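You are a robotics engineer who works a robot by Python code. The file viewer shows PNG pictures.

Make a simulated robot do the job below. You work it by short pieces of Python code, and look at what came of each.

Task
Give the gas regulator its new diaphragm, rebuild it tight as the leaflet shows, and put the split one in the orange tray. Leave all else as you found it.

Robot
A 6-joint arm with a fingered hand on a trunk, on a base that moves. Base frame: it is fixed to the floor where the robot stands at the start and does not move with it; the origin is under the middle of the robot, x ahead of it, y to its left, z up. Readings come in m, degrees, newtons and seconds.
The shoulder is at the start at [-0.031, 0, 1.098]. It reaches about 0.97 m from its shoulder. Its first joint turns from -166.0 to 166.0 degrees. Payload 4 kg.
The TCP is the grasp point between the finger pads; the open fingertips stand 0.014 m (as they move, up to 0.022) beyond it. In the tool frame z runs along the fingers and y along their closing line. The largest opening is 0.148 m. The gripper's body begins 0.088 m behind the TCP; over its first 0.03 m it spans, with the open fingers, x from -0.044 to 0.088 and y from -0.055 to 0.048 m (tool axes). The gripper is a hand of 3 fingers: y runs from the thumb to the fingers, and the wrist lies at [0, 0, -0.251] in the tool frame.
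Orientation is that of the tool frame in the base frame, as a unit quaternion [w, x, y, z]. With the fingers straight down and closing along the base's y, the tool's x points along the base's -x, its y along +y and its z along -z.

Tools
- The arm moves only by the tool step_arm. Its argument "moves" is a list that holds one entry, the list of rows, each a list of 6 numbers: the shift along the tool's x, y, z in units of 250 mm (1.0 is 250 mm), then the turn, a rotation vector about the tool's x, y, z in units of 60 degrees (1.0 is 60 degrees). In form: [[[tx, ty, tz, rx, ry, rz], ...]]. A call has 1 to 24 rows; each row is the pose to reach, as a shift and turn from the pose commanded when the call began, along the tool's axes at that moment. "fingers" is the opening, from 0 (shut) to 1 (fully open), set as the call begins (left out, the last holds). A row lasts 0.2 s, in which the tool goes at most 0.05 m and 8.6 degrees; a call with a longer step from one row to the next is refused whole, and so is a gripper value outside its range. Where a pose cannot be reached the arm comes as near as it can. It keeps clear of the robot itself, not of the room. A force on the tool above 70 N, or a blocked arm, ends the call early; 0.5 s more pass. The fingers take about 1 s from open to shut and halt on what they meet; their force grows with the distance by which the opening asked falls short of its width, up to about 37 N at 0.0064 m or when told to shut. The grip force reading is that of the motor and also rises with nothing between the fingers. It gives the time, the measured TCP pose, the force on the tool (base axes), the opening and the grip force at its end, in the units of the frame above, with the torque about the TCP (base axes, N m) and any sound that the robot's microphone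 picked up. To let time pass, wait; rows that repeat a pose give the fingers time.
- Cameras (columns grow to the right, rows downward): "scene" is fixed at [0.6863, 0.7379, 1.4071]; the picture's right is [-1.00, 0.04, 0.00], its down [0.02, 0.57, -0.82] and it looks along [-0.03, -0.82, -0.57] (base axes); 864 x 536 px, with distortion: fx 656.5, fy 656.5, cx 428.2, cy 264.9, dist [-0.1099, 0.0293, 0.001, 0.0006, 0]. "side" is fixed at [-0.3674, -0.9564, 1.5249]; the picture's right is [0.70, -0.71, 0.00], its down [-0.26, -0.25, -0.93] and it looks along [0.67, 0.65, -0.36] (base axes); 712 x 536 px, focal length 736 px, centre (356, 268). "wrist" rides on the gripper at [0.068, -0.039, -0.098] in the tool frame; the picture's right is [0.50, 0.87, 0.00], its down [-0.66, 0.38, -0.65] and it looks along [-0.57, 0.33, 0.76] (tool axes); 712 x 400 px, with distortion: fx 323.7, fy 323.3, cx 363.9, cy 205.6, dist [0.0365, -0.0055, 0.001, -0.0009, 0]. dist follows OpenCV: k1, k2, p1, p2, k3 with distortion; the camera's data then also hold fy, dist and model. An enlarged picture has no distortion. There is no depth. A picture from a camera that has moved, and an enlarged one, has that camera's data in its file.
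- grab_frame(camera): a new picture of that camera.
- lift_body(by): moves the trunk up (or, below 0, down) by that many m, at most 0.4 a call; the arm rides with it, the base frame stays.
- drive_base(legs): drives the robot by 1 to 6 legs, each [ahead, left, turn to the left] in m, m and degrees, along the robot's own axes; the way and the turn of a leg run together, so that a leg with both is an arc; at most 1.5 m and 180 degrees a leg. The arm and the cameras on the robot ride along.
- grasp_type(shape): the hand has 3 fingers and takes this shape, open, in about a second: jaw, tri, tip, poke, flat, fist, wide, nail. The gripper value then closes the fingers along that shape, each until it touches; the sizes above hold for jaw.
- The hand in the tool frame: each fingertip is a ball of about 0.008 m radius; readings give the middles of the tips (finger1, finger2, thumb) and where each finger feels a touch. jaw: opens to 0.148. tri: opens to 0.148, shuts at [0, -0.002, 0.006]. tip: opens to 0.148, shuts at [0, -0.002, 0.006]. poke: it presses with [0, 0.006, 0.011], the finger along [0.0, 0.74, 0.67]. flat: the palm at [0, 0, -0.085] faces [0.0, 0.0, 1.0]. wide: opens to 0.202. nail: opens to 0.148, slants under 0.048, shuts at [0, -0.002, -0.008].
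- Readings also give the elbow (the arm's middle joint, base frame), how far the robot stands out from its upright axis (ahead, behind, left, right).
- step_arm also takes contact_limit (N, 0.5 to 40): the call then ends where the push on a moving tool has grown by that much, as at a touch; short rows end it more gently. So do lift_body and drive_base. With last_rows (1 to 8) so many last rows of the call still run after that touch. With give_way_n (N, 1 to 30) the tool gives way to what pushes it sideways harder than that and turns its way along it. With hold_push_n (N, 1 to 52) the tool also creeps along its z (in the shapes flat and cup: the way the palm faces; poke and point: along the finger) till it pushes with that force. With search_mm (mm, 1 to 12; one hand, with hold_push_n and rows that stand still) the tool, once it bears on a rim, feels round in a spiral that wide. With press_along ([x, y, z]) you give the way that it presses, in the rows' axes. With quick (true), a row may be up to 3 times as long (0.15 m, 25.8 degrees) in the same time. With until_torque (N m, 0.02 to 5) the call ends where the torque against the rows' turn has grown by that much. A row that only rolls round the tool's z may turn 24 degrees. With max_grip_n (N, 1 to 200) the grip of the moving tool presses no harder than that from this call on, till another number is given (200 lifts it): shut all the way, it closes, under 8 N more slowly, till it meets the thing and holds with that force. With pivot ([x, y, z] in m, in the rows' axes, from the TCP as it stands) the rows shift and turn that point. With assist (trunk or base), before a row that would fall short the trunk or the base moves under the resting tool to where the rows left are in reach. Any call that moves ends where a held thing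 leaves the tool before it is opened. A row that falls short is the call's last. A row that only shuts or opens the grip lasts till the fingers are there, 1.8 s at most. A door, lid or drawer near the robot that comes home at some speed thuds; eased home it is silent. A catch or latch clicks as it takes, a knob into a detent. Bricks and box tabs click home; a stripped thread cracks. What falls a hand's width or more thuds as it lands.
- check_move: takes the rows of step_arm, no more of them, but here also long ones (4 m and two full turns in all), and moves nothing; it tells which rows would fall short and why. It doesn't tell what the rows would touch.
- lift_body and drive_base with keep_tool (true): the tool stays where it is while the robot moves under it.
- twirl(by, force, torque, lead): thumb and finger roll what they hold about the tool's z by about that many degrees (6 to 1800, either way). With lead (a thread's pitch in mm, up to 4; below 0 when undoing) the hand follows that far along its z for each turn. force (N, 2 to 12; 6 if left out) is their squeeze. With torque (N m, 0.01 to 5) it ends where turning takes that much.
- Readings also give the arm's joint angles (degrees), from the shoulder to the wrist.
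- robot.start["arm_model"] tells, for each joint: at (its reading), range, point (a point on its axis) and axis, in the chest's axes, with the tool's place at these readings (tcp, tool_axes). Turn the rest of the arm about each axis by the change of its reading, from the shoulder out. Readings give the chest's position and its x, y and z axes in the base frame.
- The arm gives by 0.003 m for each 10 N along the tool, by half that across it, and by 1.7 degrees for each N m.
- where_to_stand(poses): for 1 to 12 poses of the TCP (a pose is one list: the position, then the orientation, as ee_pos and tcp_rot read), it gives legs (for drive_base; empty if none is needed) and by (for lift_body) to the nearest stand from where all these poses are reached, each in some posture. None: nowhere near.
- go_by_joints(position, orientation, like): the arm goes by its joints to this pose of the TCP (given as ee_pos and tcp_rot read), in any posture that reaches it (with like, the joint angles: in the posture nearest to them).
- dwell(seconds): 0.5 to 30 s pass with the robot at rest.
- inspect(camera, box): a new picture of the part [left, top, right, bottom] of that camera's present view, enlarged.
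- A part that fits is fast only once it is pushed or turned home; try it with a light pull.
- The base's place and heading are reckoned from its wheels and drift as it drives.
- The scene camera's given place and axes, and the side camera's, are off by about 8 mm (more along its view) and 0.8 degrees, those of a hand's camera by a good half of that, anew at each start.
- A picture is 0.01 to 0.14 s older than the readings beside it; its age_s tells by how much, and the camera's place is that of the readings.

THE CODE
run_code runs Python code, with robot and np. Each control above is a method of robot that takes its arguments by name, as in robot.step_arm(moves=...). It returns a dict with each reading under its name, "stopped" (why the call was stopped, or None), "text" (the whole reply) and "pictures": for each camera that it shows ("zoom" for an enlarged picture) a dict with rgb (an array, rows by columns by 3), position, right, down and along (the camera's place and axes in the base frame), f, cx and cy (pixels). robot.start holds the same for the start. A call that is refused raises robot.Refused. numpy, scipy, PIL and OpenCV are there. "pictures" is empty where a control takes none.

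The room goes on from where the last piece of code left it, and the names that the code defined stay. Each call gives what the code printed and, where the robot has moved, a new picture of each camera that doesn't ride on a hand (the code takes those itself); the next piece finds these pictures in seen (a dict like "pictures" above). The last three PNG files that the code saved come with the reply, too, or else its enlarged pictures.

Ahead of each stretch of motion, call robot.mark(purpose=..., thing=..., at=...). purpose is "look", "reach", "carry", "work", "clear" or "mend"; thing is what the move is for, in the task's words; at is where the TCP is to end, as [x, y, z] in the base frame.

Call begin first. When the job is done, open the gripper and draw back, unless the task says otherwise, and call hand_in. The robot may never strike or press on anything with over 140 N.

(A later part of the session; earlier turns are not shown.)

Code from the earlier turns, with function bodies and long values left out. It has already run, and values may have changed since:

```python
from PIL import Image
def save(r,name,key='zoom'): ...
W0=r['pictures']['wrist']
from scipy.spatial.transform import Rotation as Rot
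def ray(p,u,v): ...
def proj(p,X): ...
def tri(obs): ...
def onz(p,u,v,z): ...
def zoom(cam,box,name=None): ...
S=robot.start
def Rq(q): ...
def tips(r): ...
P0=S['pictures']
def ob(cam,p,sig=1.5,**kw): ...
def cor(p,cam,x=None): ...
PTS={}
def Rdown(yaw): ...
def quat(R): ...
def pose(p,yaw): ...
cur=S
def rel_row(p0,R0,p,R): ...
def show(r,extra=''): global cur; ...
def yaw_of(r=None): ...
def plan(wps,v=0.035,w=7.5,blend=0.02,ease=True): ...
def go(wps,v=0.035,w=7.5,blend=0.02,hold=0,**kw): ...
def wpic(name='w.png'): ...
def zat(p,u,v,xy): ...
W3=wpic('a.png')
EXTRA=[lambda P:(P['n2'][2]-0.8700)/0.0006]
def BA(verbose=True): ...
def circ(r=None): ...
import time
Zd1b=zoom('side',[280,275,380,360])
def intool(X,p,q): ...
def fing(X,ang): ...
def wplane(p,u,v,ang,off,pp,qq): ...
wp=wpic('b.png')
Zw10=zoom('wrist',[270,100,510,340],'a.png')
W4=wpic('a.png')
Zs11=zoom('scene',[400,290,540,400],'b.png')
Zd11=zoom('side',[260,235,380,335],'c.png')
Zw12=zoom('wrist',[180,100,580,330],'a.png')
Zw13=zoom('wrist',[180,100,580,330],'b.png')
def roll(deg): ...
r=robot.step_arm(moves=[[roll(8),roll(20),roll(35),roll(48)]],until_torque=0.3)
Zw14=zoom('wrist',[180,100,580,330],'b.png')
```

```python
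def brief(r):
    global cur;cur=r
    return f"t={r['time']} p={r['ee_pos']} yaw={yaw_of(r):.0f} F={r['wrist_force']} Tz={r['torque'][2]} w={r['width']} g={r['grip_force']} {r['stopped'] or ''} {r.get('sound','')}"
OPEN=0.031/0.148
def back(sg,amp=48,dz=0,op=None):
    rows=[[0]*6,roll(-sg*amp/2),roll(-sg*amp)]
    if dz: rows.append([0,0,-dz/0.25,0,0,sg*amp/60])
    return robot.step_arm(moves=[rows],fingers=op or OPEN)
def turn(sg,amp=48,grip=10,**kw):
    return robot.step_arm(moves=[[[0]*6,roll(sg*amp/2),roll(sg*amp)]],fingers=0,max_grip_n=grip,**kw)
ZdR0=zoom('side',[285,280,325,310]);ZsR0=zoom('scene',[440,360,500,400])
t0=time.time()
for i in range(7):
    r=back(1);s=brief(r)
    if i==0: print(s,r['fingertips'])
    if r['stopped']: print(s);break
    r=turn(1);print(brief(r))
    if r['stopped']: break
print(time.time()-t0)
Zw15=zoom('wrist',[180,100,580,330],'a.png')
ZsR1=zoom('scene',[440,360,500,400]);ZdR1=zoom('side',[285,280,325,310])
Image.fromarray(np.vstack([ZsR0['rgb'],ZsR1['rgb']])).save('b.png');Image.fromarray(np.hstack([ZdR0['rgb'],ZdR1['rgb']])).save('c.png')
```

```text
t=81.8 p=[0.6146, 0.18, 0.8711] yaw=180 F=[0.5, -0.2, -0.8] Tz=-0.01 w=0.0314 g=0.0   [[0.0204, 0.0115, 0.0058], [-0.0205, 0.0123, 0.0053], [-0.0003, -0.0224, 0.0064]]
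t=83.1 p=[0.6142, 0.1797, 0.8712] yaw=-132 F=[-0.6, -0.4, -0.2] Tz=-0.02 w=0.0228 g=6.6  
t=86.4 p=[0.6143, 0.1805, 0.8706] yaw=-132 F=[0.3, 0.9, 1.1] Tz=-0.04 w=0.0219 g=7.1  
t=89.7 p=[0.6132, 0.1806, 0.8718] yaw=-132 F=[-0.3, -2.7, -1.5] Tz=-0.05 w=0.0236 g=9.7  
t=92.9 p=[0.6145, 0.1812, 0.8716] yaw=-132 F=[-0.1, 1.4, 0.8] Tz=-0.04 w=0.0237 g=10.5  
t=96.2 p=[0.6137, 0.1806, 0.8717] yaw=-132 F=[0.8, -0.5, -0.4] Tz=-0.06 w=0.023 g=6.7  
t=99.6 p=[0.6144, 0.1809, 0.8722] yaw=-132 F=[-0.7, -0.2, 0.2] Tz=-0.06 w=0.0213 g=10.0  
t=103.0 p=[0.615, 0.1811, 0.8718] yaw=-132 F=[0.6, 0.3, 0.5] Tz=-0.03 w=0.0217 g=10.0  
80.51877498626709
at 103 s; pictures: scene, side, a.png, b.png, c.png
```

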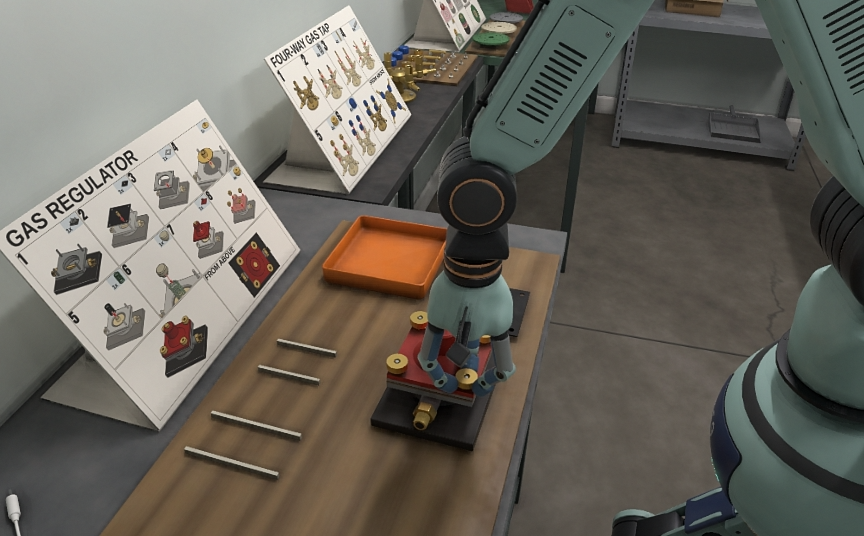

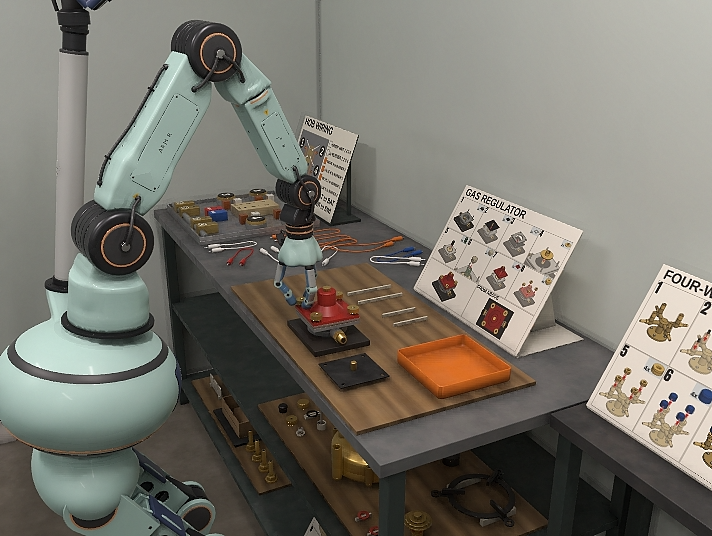

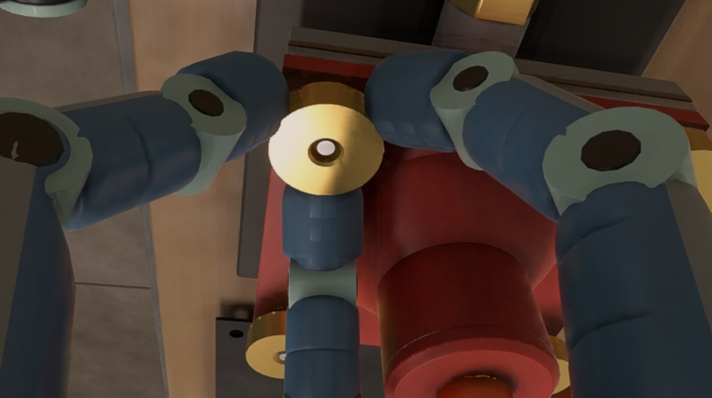

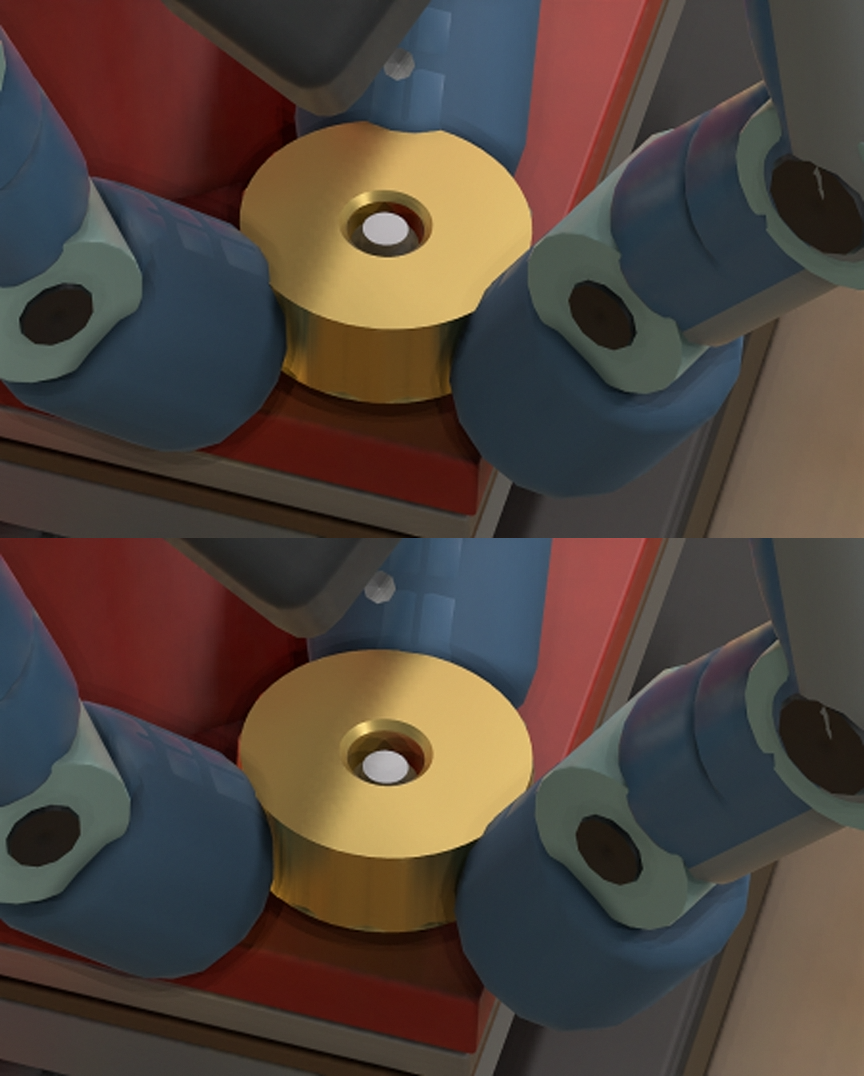

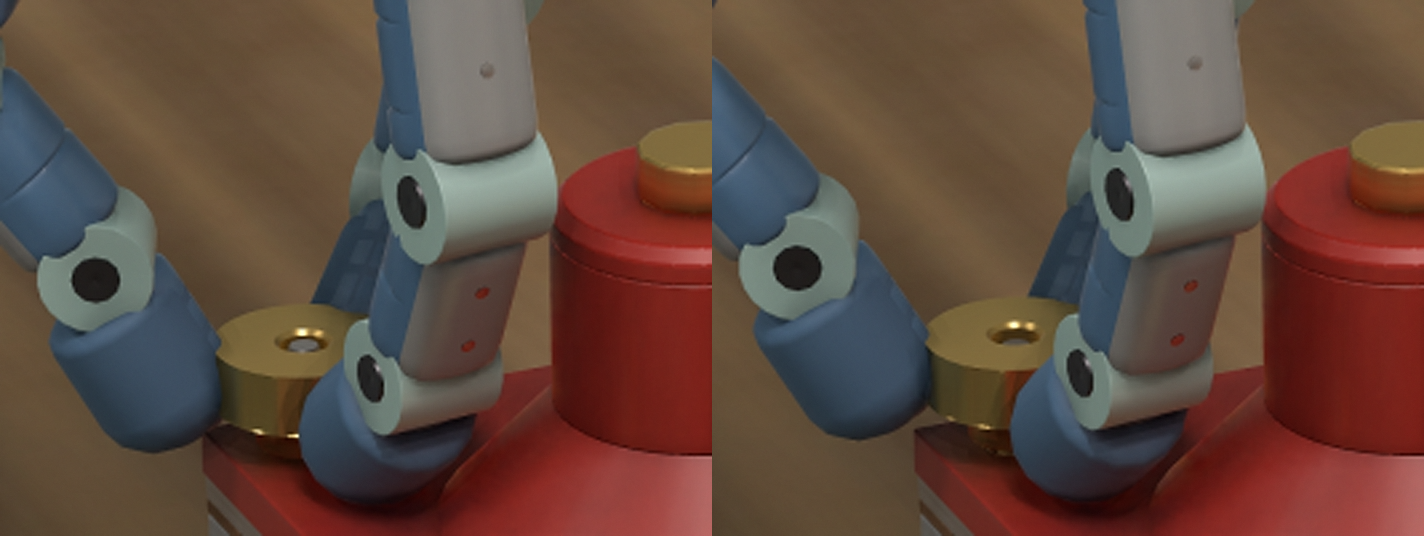

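```python
CMD={'p':np.array([0.6141,0.1807,0.872]),'R':Rdown(-131.9)}
def yawR(R): return float(np.degrees(np.arctan2(-R[0,1],R[1,1])))
def step(rows,quiet=False,**kw):
    """send rows, keep track of the commanded pose"""
    global cur
    r=robot.step_arm(moves=[rows],**kw);cur=r
    L=np.array(rows[-1],float)
    if not r['stopped']:
        CMD['p']=CMD['p']+CMD['R']@L[:3]*0.25;CMD['R']=CMD['R']@Rot.from_rotvec(np.radians(L[3:]*60)).as_matrix()
        if kw.get('hold_push_n'): CMD['p'][2]=r['ee_pos'][2]-0.0003*r['wrist_force'][2]
    else:
        CMD['p']=np.array(r['ee_pos'],float);CMD['R']=Rdown(yaw_of(r))
    if not quiet: show(r)
    return r
def planc(wps,v=0.035,w=7.5,blend=0.02):
    global cur
    keep=cur;cur={'ee_pos':CMD['p'],'tcp_rot':quat(CMD['R'])}
    try: return plan(wps,v,w,blend)
    finally: cur=keep
def go(wps,v=0.035,w=7.5,blend=0.02,hold=0,pre=0,**kw):
    if not isinstance(wps,list): wps=[wps]
    rows=[[0]*6]*pre+planc(wps,v,w,blend);rows+=[rows[-1]]*hold
    assert len(rows)<=24,len(rows)
    return step(rows,**kw)
TIP2=np.array([-0.0215,0.0125,0.0]);RO=0.0085
SP={'ph':0.}
def spin_xy(nut,ph,ro=None):
    return np.array(nut[:2])+(ro or RO)*np.array([np.cos(np.radians(ph)),np.sin(np.radians(ph))])-(CMD['R']@TIP2)[:2]
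def spin(nut,sg,n,per=10,pre=0,push=6,ro=None,**kw):
    rows=[[0]*6]*pre
    for k in range(1,n+1):
        rows.append(rel_row(CMD['p'],CMD['R'],np.r_[spin_xy(nut,SP['ph']+sg*k*360/per,ro),CMD['p'][2]],CMD['R']))
    r=step(rows,hold_push_n=push,**kw);SP['ph']+=sg*n*360/per
    return r
N2=np.array([0.6143,0.1807]);SP['ph']=-102.
xy=spin_xy(N2,SP['ph'])
robot.mark(purpose='work',thing='nut',at=[float(xy[0]),float(xy[1]),0.888])
go([([0.6141,0.1807,0.891],None),([xy[0],xy[1],0.8905],None),([xy[0],xy[1],0.8885],None)],v=0.008,blend=0.002,pre=1,fingers=OPEN)
print(cur['fingertips'])
r=spin(N2,1,20,pre=3);print(r['fingertips'],CMD)
Zw16=zoom('wrist',[180,100,580,330],'a.png')
ZsR2=zoom('scene',[440,360,500,400],'b.png');ZdR2=zoom('side',[285,280,325,310],'c.png')
```

```text
t=105.4 p=[0.6176, 0.1962, 0.8883] yaw=-132.1 tilt=0.2 F=[1.9, 0.1, 0.4] T=[0.0, -0.01, 0.01] w=0.0309 g=0.0 stop=None 
    joints allow a turn about the tool's z of : [130.0, -210.0]
[[0.02, 0.012, 0.0059], [-0.0206, 0.0106, 0.0059], [-0.0003, -0.0245, 0.0056]]
t=110.5 p=[0.6178, 0.1968, 0.8858] yaw=-132.1 tilt=0.2 F=[1.5, 0.9, 2.2] T=[-0.02, -0.01, 0.01] w=0.0302 g=0.0 stop=None 
    touch : [None, [-0.0141, 0.0137, 0.0137], None]
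    joints allow a turn about the tool's z of : [130.0, -210.0]
[[0.02, 0.012, 0.0059], [-0.0156, 0.0129, 0.0056], [-0.0003, -0.0245, 0.0056]] {'p': array([0.6176, 0.1967, 0.8851]), 'R': array([[ 0.6678,  0.7443,  0.    ],
       [ 0.7443, -0.6678,  0.    ],
       [ 0.    ,  0.    , -1.    ]])}
at 110 s; pictures: scene, side, a.png, b.png, c.png
```

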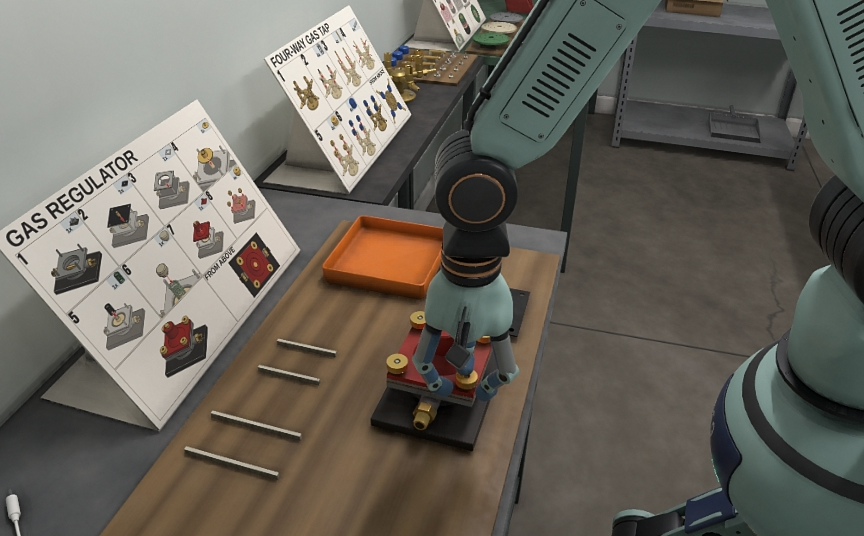

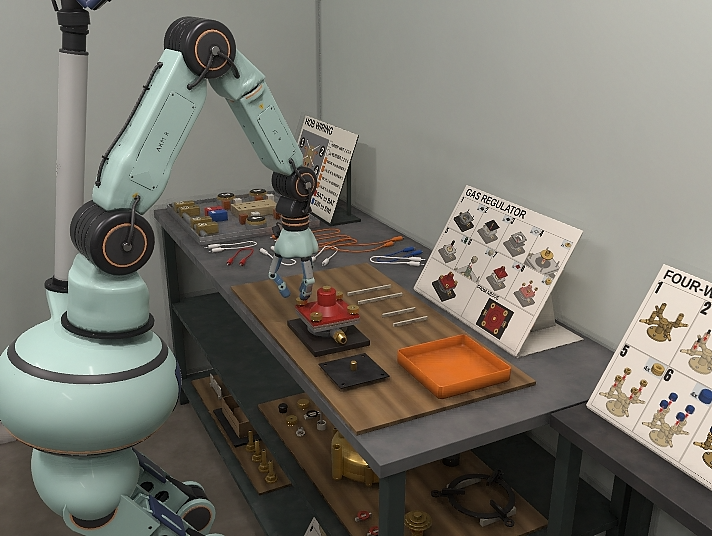

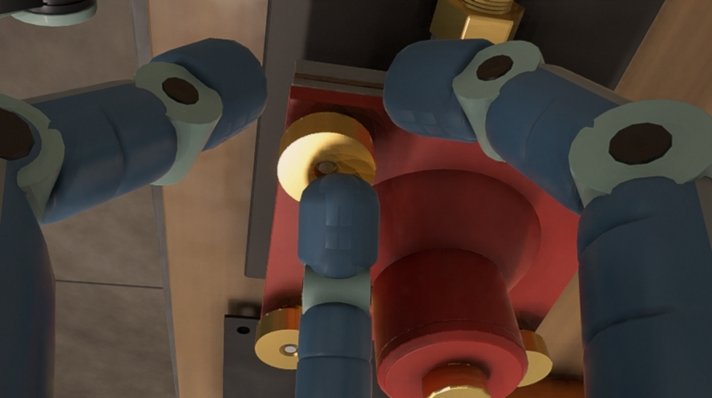

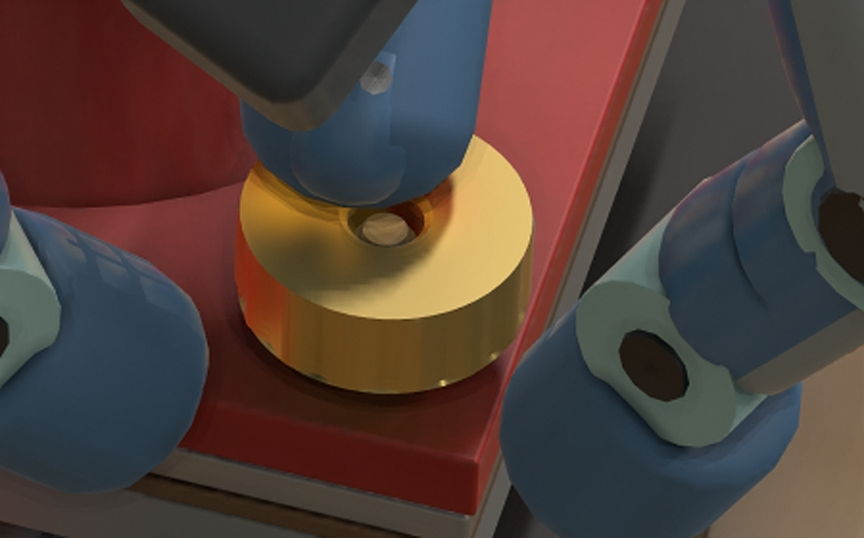

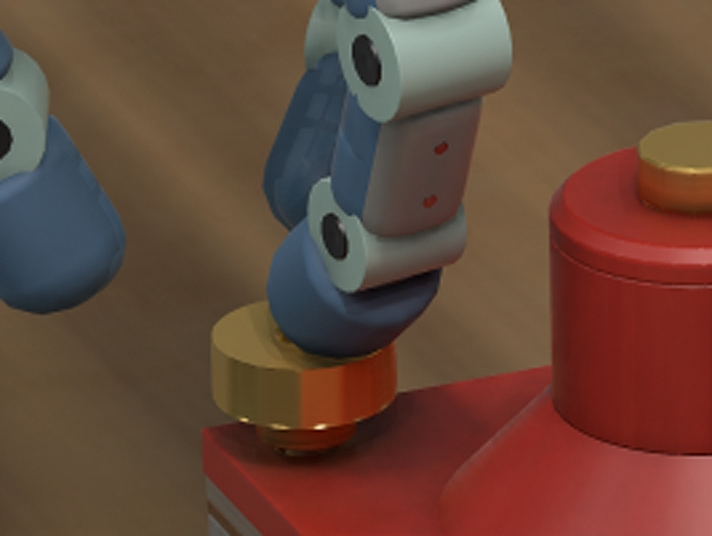

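```python
def wtool(p,u,v,ang,off):
    # hub point in finger coordinates from a wrist picture, using the fixed mount
    q=cor(W0,'wrist');R=Rq(S['tcp_rot']);pp=dict(p);pp.update({k:W0[k] for k in ('position','right','down','along')})
    o,d=ray(cor(pp,'wrist'),u,v);o=fing(R.T@(o-np.array(S['ee_pos'])),ang);d=fing(R.T@d,ang);return o+d*(off-o[1])/d[1]
print('tip r28',wtool(W3,561,179,30,-8),wtool(W3,473,132,30,-8))
print('tip r13.7',wtool(wp,512,185,30,-8),wtool(wp,431,145,30,-8))
print('jaw r21',wtool(W4,547,182,30,-8),wtool(W4,458,139,30,-8))
print('jaw r17.5',wtool(Zw13,610,150,30,-8),wtool(Zw13,468,78,30,-8))
print('jaw r25',wtool(Zw12,657,139,30,-8),wtool(Zw12,506,61,30,-8))
cd=cor(Zd1b,'side');Cb=np.mean([PTS[k] for k in ('n1b','n2b','n3b','n4b')],0);print(Cb)
o,d=ray(cd,335,100);dh=d[:2]/np.linalg.norm(d[:2])
print('neck top centre',zat(cd,335,96,Cb[:2]),'edge low',zat(cd,335,127,Cb[:2]-dh*0.0205),'neck foot',zat(cd,335,199,Cb[:2]-dh*0.0205),'plug',PTS['topb'])
print('neck width',(395-276)/cd['f']*np.dot(Cb-cd['position'],cd['along']))
```

```text
tip r28 [ 54.4572  -8.     -41.4732] [43.5371 -8.     -9.9766]
tip r13.7 [ 45.5293  -8.     -37.6959] [30.6819 -8.     -6.5073]
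jaw r21 [ 51.908  -8.    -40.831] [ 38.8765  -8.     -10.0035]
jaw r17.5 [ 48.1165  -8.     -40.0242] [34.5811 -8.     -9.9566]
jaw r25 [ 53.4302  -8.     -41.2133] [ 41.5579  -8.     -10.1235]
[0.6388 0.1262 0.8697]
Traceback (most recent call last):
  File "code31", line 13, in <module>
    print('neck top centre',zat(cd,335,96,Cb[:2]),'edge low',zat(cd,335,127,Cb[:2]-dh*0.0205),'neck foot',zat(cd,335,199,Cb[:2]-dh*0.0205),'plug',PTS['topb'])
                                                                                                                                                  ~~~^^^^^^^^
KeyError: 'topb'
at 110 s; pictures: none, as the robot has not moved
```

```python
ob('wrist',Zw12,2,n2b=(323,149),n3b=(504,326));ob('wrist',Zw13,2,n2b=(325,150),n3b=(505,327));ob('wrist',Zw14,2,n2b=(328,152))
ob('wrist',W4,1,n1b=(562,101),n2b=(365,146),n3b=(399,260));ob('scene',Zs11,n1b=(77,347),n2b=(413,424),topb=(304,151))
EXTRA[1]=lambda P:(P['n2'][:2]-[0.6192,0.1864])/0.0008
EXTRA.append(lambda P:(P['n2b'][:2]-[0.6143,0.1806])/0.0004)
BA(('n1b','n2b','n3b','n4b','topb'))
cd=cor(Zd1b,'side');Cb=np.mean([PTS[k] for k in ('n1b','n2b','n3b','n4b')],0);print(Cb)
o,d=ray(cd,335,100);dh=d[:2]/np.linalg.norm(d[:2])
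print('neck top centre',zat(cd,335,97,Cb[:2]),'edge low',zat(cd,335,127,Cb[:2]-dh*0.0205),'neck foot',zat(cd,335,199,Cb[:2]-dh*0.0205),'plug',PTS['topb'])
print('neck width',(395-276)/cd['f']*np.dot(Cb-cd['position'],cd['along']))
c2=cor(ZdR2,'side')
for v in (175,200,235): print(zat(c2,551,v,Cb[:2]))
```

```text
n1b [0.6947 0.1504 0.8696] [0.5 0.5 0.7]
n2b [0.6143 0.1807 0.8694] [0.2 0.2 0.7]
n3b [0.584  0.1011 0.8696] [0.5 0.7 0.7]
n4b [0.6645 0.0711 0.8695] [0.7 0.9 0.7]
topb [0.638  0.1254 0.9081] [0.4 0.7 0.8]
rms 0.5164627232885247 [('n2', 'wrist', array([-2.3, -1. ]))] [np.float64(0.1), array([1.7, 2.1]), array([0.1, 0.3])]
scene [ -0.7291 -12.2057   9.0703] [-0.1428  0.3797  0.2041]
side [-12.1229   2.3469   2.2323] [-0.0666  0.2653 -0.0094]
wrist [0.4304 2.0748 1.9433] [0.0578 0.1556 0.0503]
[0.6394 0.1258 0.8695]
neck top centre (np.float64(0.9010661787792139), np.float64(0.000683579588641644)) edge low (np.float64(0.8986093727004076), np.float64(0.0008224902016030169)) neck foot (np.float64(0.8717937649666826), np.float64(0.0011582807198937091)) plug [0.638  0.1254 0.9081]
neck width 0.041286789240917915
(np.float64(0.9043144167175994), np.float64(0.021185983275452146))
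(np.float64(0.9006397214805639), np.float64(0.021248969431845562))
(np.float64(0.8954849551914559), np.float64(0.021337324893929487))
at 110 s; pictures: none, as the robot has not moved
```

```python
robot.mark(purpose='work',thing='nut',at=[0.6137,0.1821,0.886])
go([([0.6176,0.1967,0.8905],None),([0.6137,0.1821,0.8905],None),([0.6137,0.1821,0.888],None)],v=0.005,blend=0.002,fingers=0,max_grip_n=10)
print(cur['fingertips'])
r=step([[0]*6,[0]*6,roll(12),roll(24),roll(36),roll(36)],hold_push_n=8);print(r['fingertips'],CMD['p'])
Zw17=zoom('wrist',[180,100,580,330],'a.png')
ZsR3=zoom('scene',[420,320,520,400],'b.png');ZdR3=zoom('side',[285,275,335,315],'c.png')
```

```text
t=112.2 p=[0.6141, 0.1809, 0.8894] yaw=-132.1 tilt=0.2 F=[0.5, -0.3, 0.0] T=[0.0, 0.0, -0.01] w=0.0 g=9.9 stop=None 
    joints allow a turn about the tool's z of : [130.0, -210.0]
[[0.0048, 0.003, 0.0074], [-0.0058, 0.0028, 0.0055], [-0.0001, -0.0065, 0.0053]]
t=113.6 p=[0.6151, 0.1811, 0.8874] yaw=-96.2 tilt=0.3 F=[1.7, -0.8, 8.3] T=[0.01, -0.03, -0.02] w=0.0 g=9.6 stop=None 
    joints allow a turn about the tool's z of : [170.0, -170.0]
[[0.0056, 0.004, 0.007], [-0.0059, 0.003, 0.0065], [-0.0003, -0.0059, 0.0055]] [0.6137 0.1821 0.8849]
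at 114 s; pictures: scene, side, a.png, b.png, c.png
```

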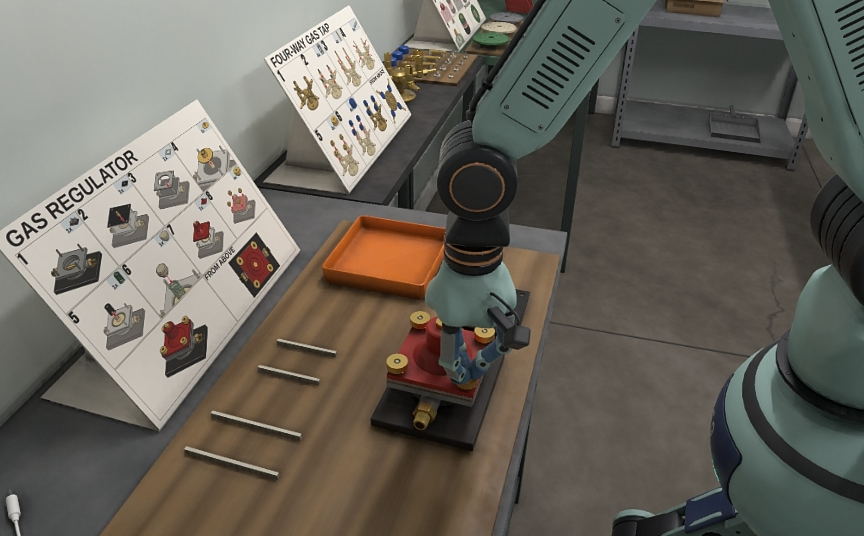

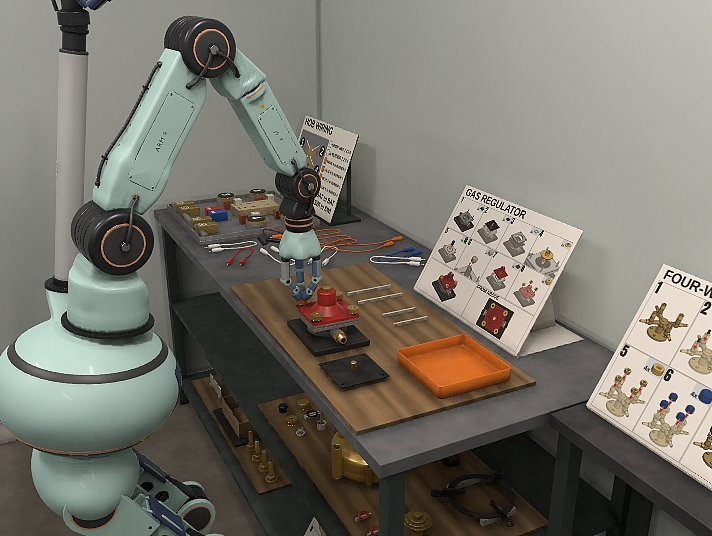

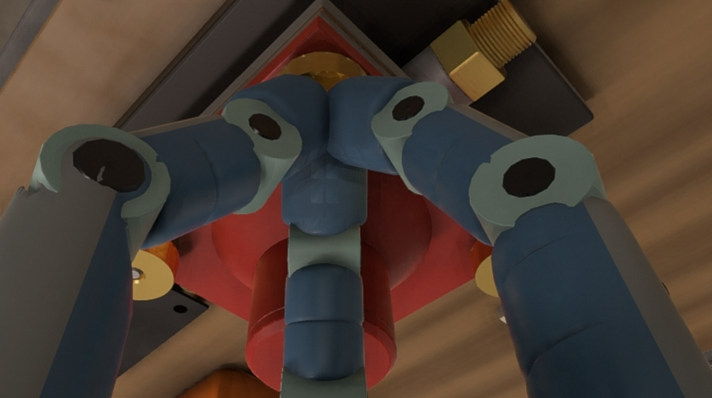

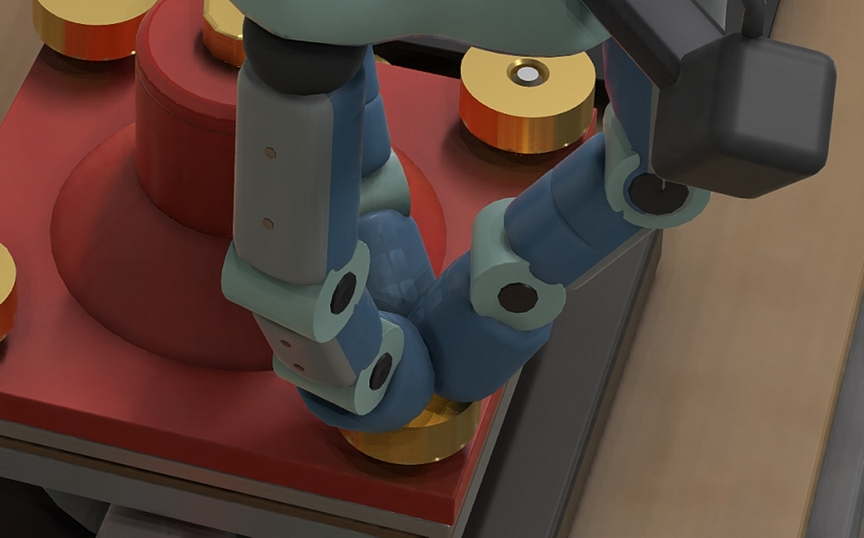

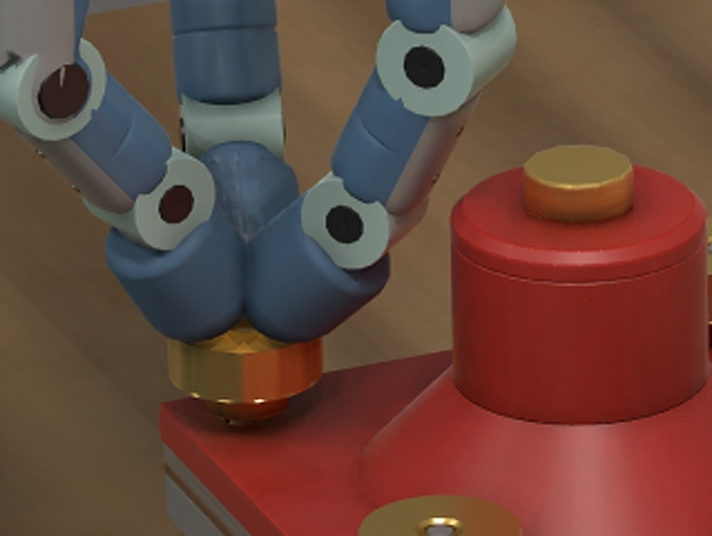

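```python
YLO,YHI=-256.,72.
def unwrap_yaw():
    # continuous yaw from the last joint
    y=yawR(CMD['R']);ref=-127-(cur['joint angles'][6]-27.9)
    return y+360*np.round((ref-y)/360)
def rolls(total,dz=0.,xy=None):
    n=int(np.ceil(abs(total)/23.8));t=np.zeros(3) if xy is None else CMD['R'].T@np.r_[xy-CMD['p'][:2],0]
    return [[t[0]/0.25,t[1]/0.25,-dz/0.25,0,0,-total*k/n/60] for k in range(1,n+1)]
def press_turn(total,push=10,pre=2,**kw):
    return step([[0]*6]*pre+rolls(total),hold_push_n=push,quiet=True,**kw)
def lift_back(total,dz=0.005,down=0.001,xy=None):
    rr=rolls(total,dz,xy);first=list(rr[0]);first[5]=0;last=list(rr[-1]);last[2]=-(dz-down)/0.25
    return step([first]+rr+([last] if down else []),quiet=True)
r=press_turn(YHI-unwrap_yaw(),pre=0);print(brief(r),r['joint angles'])
A=zoom('side',[285,280,325,310])
r=lift_back(YLO-YHI,xy=N2);print(brief(r),r['joint angles'])
r=press_turn(YHI-YLO);print(brief(r),r['fingertips'])
B=zoom('side',[285,280,325,310])
Image.fromarray(np.hstack([ZdR2['rgb'][:,100:500],A['rgb'][:,100:500],B['rgb'][:,100:500]])).save('c.png')
```

```text
t=115.7 p=[0.6128, 0.1821, 0.8878] yaw=71 F=[-3.8, 0.9, 9.9] Tz=-0.05 w=0.0 g=9.9   [-10.3, 16.5, 0.0, 125.4, -2.8, 29.4, -168.4]
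t=119.2 p=[0.6124, 0.181, 0.8893] yaw=104 F=[0.7, 0.1, -0.2] Tz=0.04 w=0.0 g=10.4   [-10.2, 16.4, 0.0, 125.2, -2.8, 29.7, 159.2]
t=122.9 p=[0.6143, 0.1815, 0.8894] yaw=72 F=[1.7, 2.9, 10.6] Tz=-0.02 w=0.0 g=9.9   [[0.0039, 0.0037, 0.0062], [-0.0074, 0.0028, 0.0064], [-0.0003, -0.0059, 0.0055]]
at 123 s; pictures: scene, side, c.png
```

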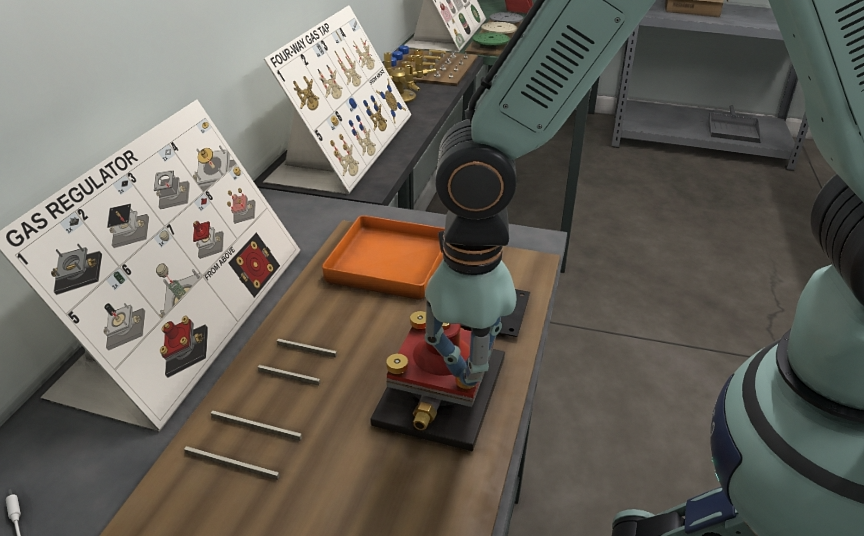

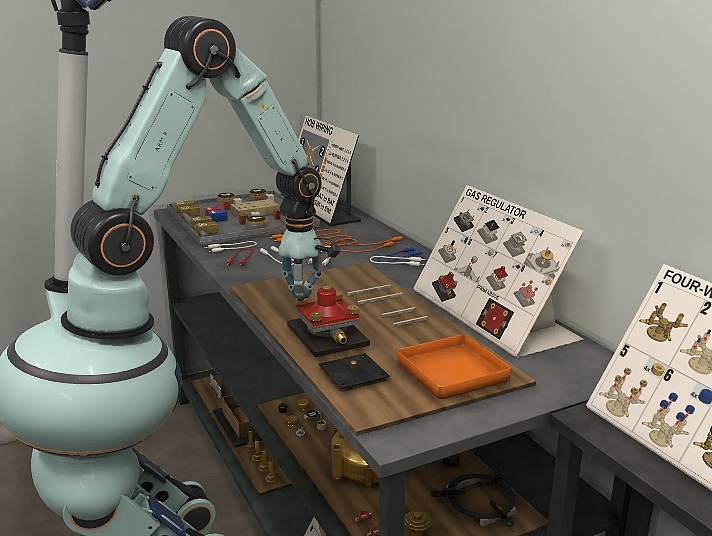

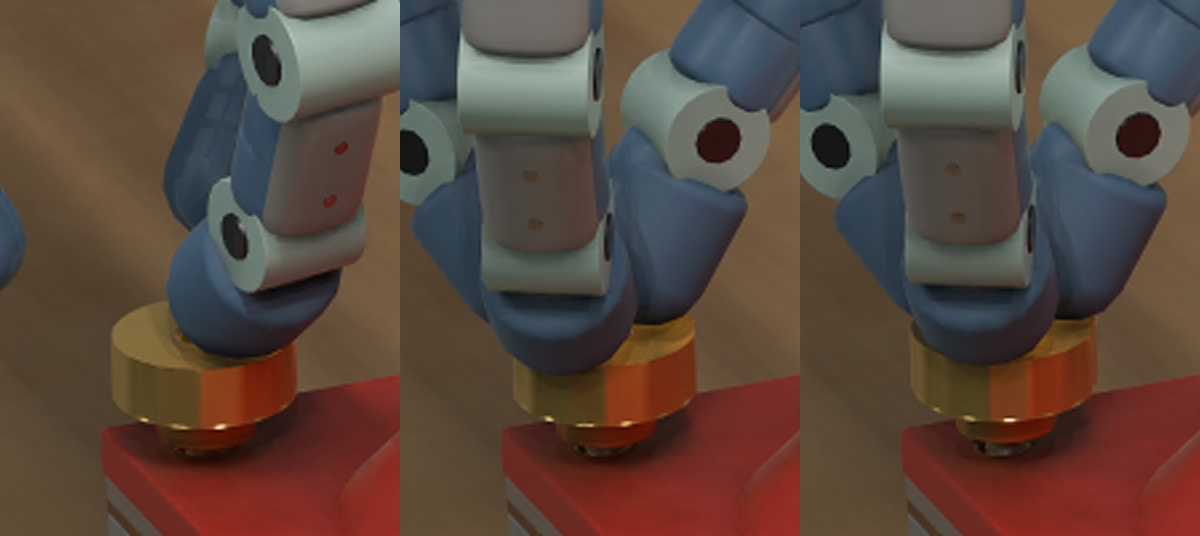

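```python
ims=[B['rgb'][250:,170:430]]
for i in range(4):
    r=lift_back(YLO-YHI);
    if r['stopped']: print(brief(r));break
    r=press_turn(YHI-YLO);print(brief(r))
    ims.append(zoom('side',[285,280,325,310])['rgb'][250:,170:430])
    if r['stopped']: break
Image.fromarray(np.hstack(ims)).save('c.png')
```

```text
t=130.2 p=[0.6141, 0.1821, 0.8897] yaw=72 F=[3.4, 1.9, 10.0] Tz=-0.04 w=0.0 g=10.1  
t=137.5 p=[0.6157, 0.1813, 0.8907] yaw=72 F=[2.8, 4.2, 10.3] Tz=-0.06 w=0.0 g=10.0  
t=144.9 p=[0.6136, 0.179, 0.8915] yaw=72 F=[2.0, -1.9, 10.2] Tz=-0.02 w=0.0 g=9.7  
t=152.0 p=[0.6145, 0.1797, 0.8914] yaw=71 F=[4.2, -1.3, 11.4] Tz=-0.01 w=0.0 g=9.9
at 152 s; pictures: scene, side, c.png
```

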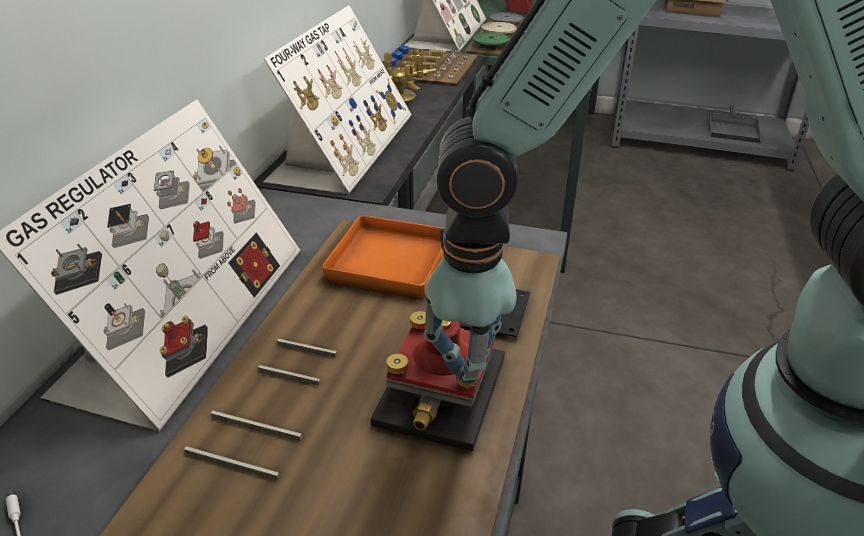

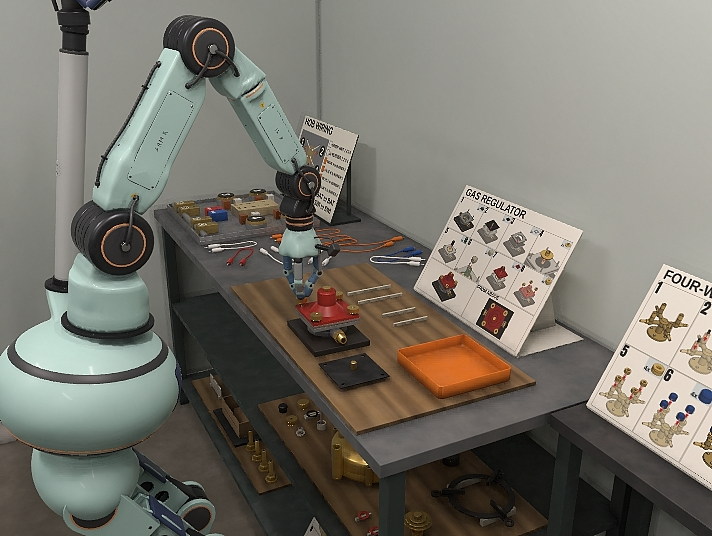

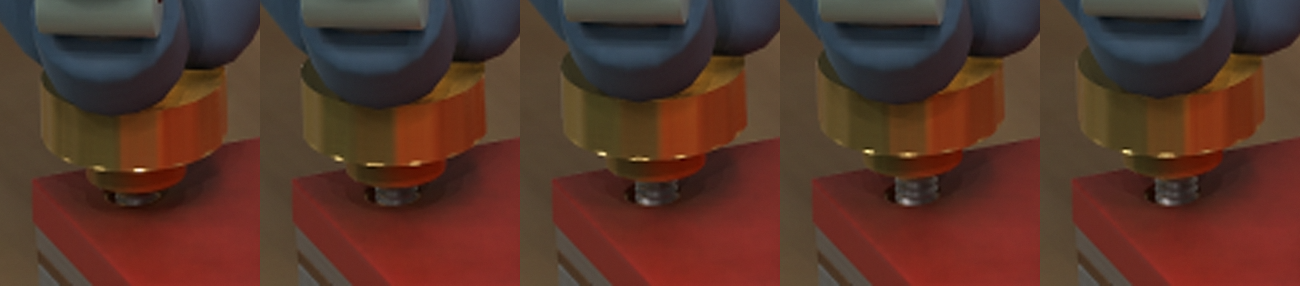

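```python
cD=cor(P0['side'],'side')
nh=np.array([0.9426,-0.334]);th=np.array([0.334,0.9426])
def nt(p): return np.array([np.dot(p[:2],nh),np.dot(p[:2],th)])
def xy_(n,t): return n*nh+t*th
print([nt(onz(cD,*uv,0.789)) for uv in ((232,286),(372,263),(357,432),(536,381))],nt(Cb))
robot.mark(purpose='reach',thing='nut',at=[0.6143,0.1807,0.8775])
z=CMD['p'][2];print(CMD['p'])
go([([*N2,z+0.006],None)],fingers=0.034/0.148,hold=3)
print(cur['fingertips'])
go([([*N2,0.8775],None)],v=0.008)
r=step([[0]*6,[0]*6],fingers=0,max_grip_n=10);circ()
robot.mark(purpose='work',thing='nut',at=[0.6143,0.1807,0.895])
go([([*N2,0.895],None)],v=0.004,contact_limit=4)
zoom('side',[280,270,340,315],'a.png');zoom('wrist',[180,100,580,330],'b.png')
```

```text
[array([0.4587, 0.711 ]), array([0.864 , 0.7015]), array([ 0.4535, -0.0316]), array([ 0.8509, -0.0283])] [0.5607 0.3321]
[0.6143 0.1807 0.888 ]
t=153.0 p=[0.6122, 0.1792, 0.8938] yaw=72.0 tilt=0.2 F=[-0.3, 0.4, 0.5] T=[-0.02, 0.04, 0.01] w=0.033 g=0.1 stop=None 
    mean force : [0.23, 0.54, 0.2]
    joints allow a turn about the tool's z of : [340.0, 0.0]
[[0.0221, 0.0115, 0.0058], [-0.021, 0.0123, 0.006], [-0.0003, -0.0247, 0.0057]]
t=154.0 p=[0.6114, 0.1808, 0.8781] yaw=72.0 tilt=0.2 F=[0.5, -0.6, 0.3] T=[0.0, 0.01, 0.01] w=0.0332 g=0.0 stop=None 
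    joints allow a turn about the tool's z of : [340.0, 0.0]
t=155.2 p=[0.6129, 0.1814, 0.8762] yaw=72.0 tilt=0.2 F=[0.5, -0.3, -0.6] T=[0.01, -0.05, -0.01] w=0.0219 g=6.6 stop=None 
    mean force : [0.09, -0.09, 0.39]
    touch : [[0.0114, 0.0056, 0.0064], [-0.0111, 0.0054, 0.0051], [0.0004, -0.014, 0.0052]]
    joints allow a turn about the tool's z of : [340.0, 0.0]
circle tool [ 0.5117 -1.8478] r 18.6 base [0.6145 0.1803 0.8705]
t=156.7 p=[0.6126, 0.1804, 0.895] yaw=72.0 tilt=0.2 F=[0.0, 0.5, -0.4] T=[0.0, -0.02, 0.01] w=0.0218 g=7.2 stop=None 
    touch : [[0.0107, 0.0064, 0.0062], [-0.0107, 0.0059, 0.0057], [-0.0001, -0.0135, 0.0064]]
    joints allow a turn about the tool's z of : [340.0, 0.0]
at 157 s; pictures: scene, side, a.png, b.png
```

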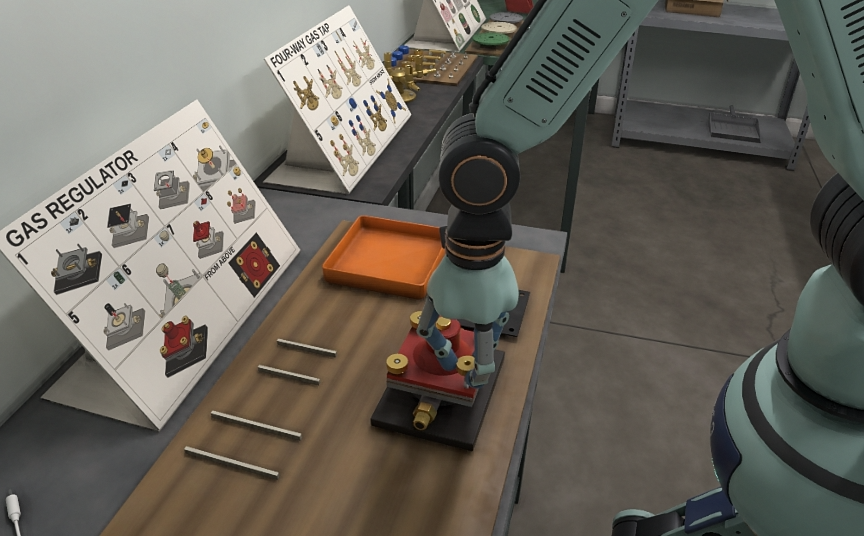

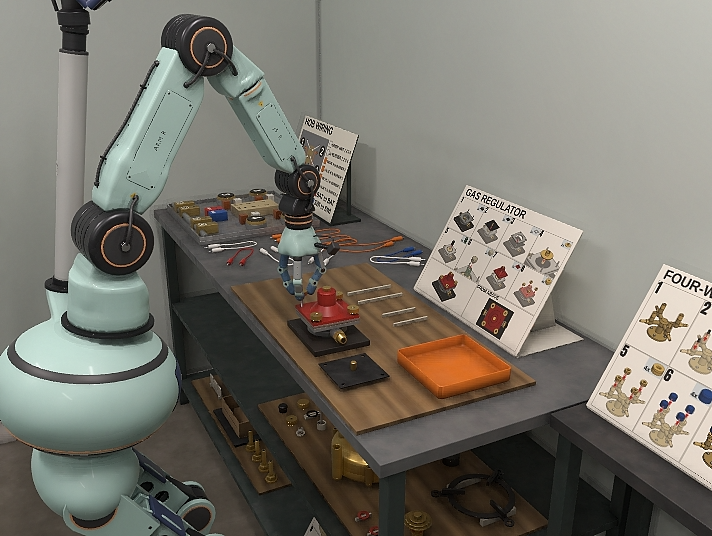

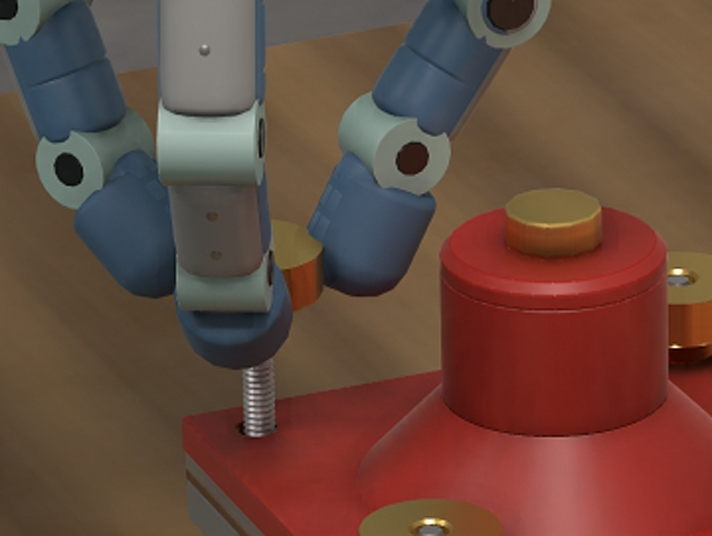

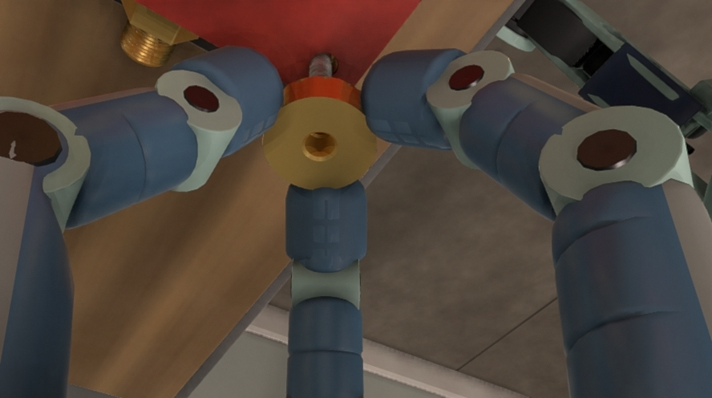

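```python
def step(rows,quiet=False,**kw):
    """send rows, keep an estimate of the commanded pose"""
    global cur
    r=robot.step_arm(moves=[rows],**kw);cur=r
    L=np.array(rows[-1],float);m=np.array(r['ee_pos'],float);F=np.array(r.get('mean force',r['wrist_force']),float)
    mc=m-F*[0.00015,0.00015,0.0003]*(np.abs(F)>1.5)
    if not r['stopped']:
        CMD['p']=CMD['p']+CMD['R']@L[:3]*0.25;CMD['R']=CMD['R']@Rot.from_rotvec(np.radians(L[3:]*60)).as_matrix()
        if kw.get('hold_push_n'): CMD['p'][2]=mc[2]
        if kw.get('search_mm') or kw.get('give_way_n'): CMD['p']=mc
        CMD['p']=CMD['p']+0.3*(mc-CMD['p'])
        d=Rot.from_matrix(Rq(r['tcp_rot'])@CMD['R'].T).as_rotvec()
        if np.linalg.norm(F)<2.5 and np.linalg.norm(r['torque'])<0.1: CMD['R']=Rot.from_rotvec(0.3*d).as_matrix()@CMD['R']
    else:
        CMD['p']=mc;CMD['R']=Rdown(yaw_of(r))
    if not quiet: show(r)
    return r
def show(r,extra=''):
    global cur
    cur=r
    R=Rq(r['tcp_rot']);tilt=np.degrees(np.arccos(np.clip(-R[2,2],-1,1)))
    print(f"t={r['time']} p={r['ee_pos']} yaw={yaw_of(r):.1f} tilt={tilt:.1f} F={r.get('mean force',r['wrist_force'])} T={r['torque']} w={r['width']} g={r['grip_force']} j7={r['joint angles'][6]} {(r['stopped'] or '')[:110]}",extra)
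    for k in r:
        if k not in ('stopped','text','time','ee_pos','tcp_rot','wrist_force','torque','width','grip_force','shape','fingertips','joint angles','elbow','trunk travel left (down, up)','robot x, y, heading','stands out','chest position','chest axes','pictures','mean force',"joints allow a turn about the tool's z of",'touch') and not k.startswith('stopped in'): print('   ',k,':',r[k])
    return r
CMD['p'][:2]=[0.6129,0.1807]
SLOT={'n2':xy_(0.495,0.475),'n4':xy_(0.495,0.53),'n1':xy_(0.55,0.53),'n3':xy_(0.55,0.475)}
A=SLOT['n2']
robot.mark(purpose='carry',thing='nut',at=[*map(float,A),0.8065])
go([([0.615,0.195,0.902],66),([*A,0.885],42),([*A,0.814],30)],v=0.03,blend=0.025)
go(([*A,0.802],None),v=0.003,contact_limit=2.5)
zoom('scene',[380,400,520,520],'a.png');zoom('wrist',[180,100,580,330],'b.png');print(cur.get('touch'))
```

```text
t=158.7 p=[0.6243, 0.2808, 0.8119] yaw=29.7 tilt=0.0 F=[0.4, 0.9, -0.9] T=[-0.02, -0.01, 0.03] w=0.0216 g=7.2 j7=-105.2  
t=160.2 p=[0.6246, 0.2826, 0.8076] yaw=29.7 tilt=0.0 F=[0.3, -0.9, 0.5] T=[0.0, -0.01, 0.02] w=0.0216 g=8.1 j7=-104.7 stopped in row 5: the force on the tool changed by as much as was asked; the commanded pose now lies on the ro 
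[[0.01, 0.0056, 0.0056], [-0.0107, 0.0054, 0.0051], [-0.0001, -0.0139, 0.0066]]
at 160 s; pictures: scene, side, a.png, b.png
```

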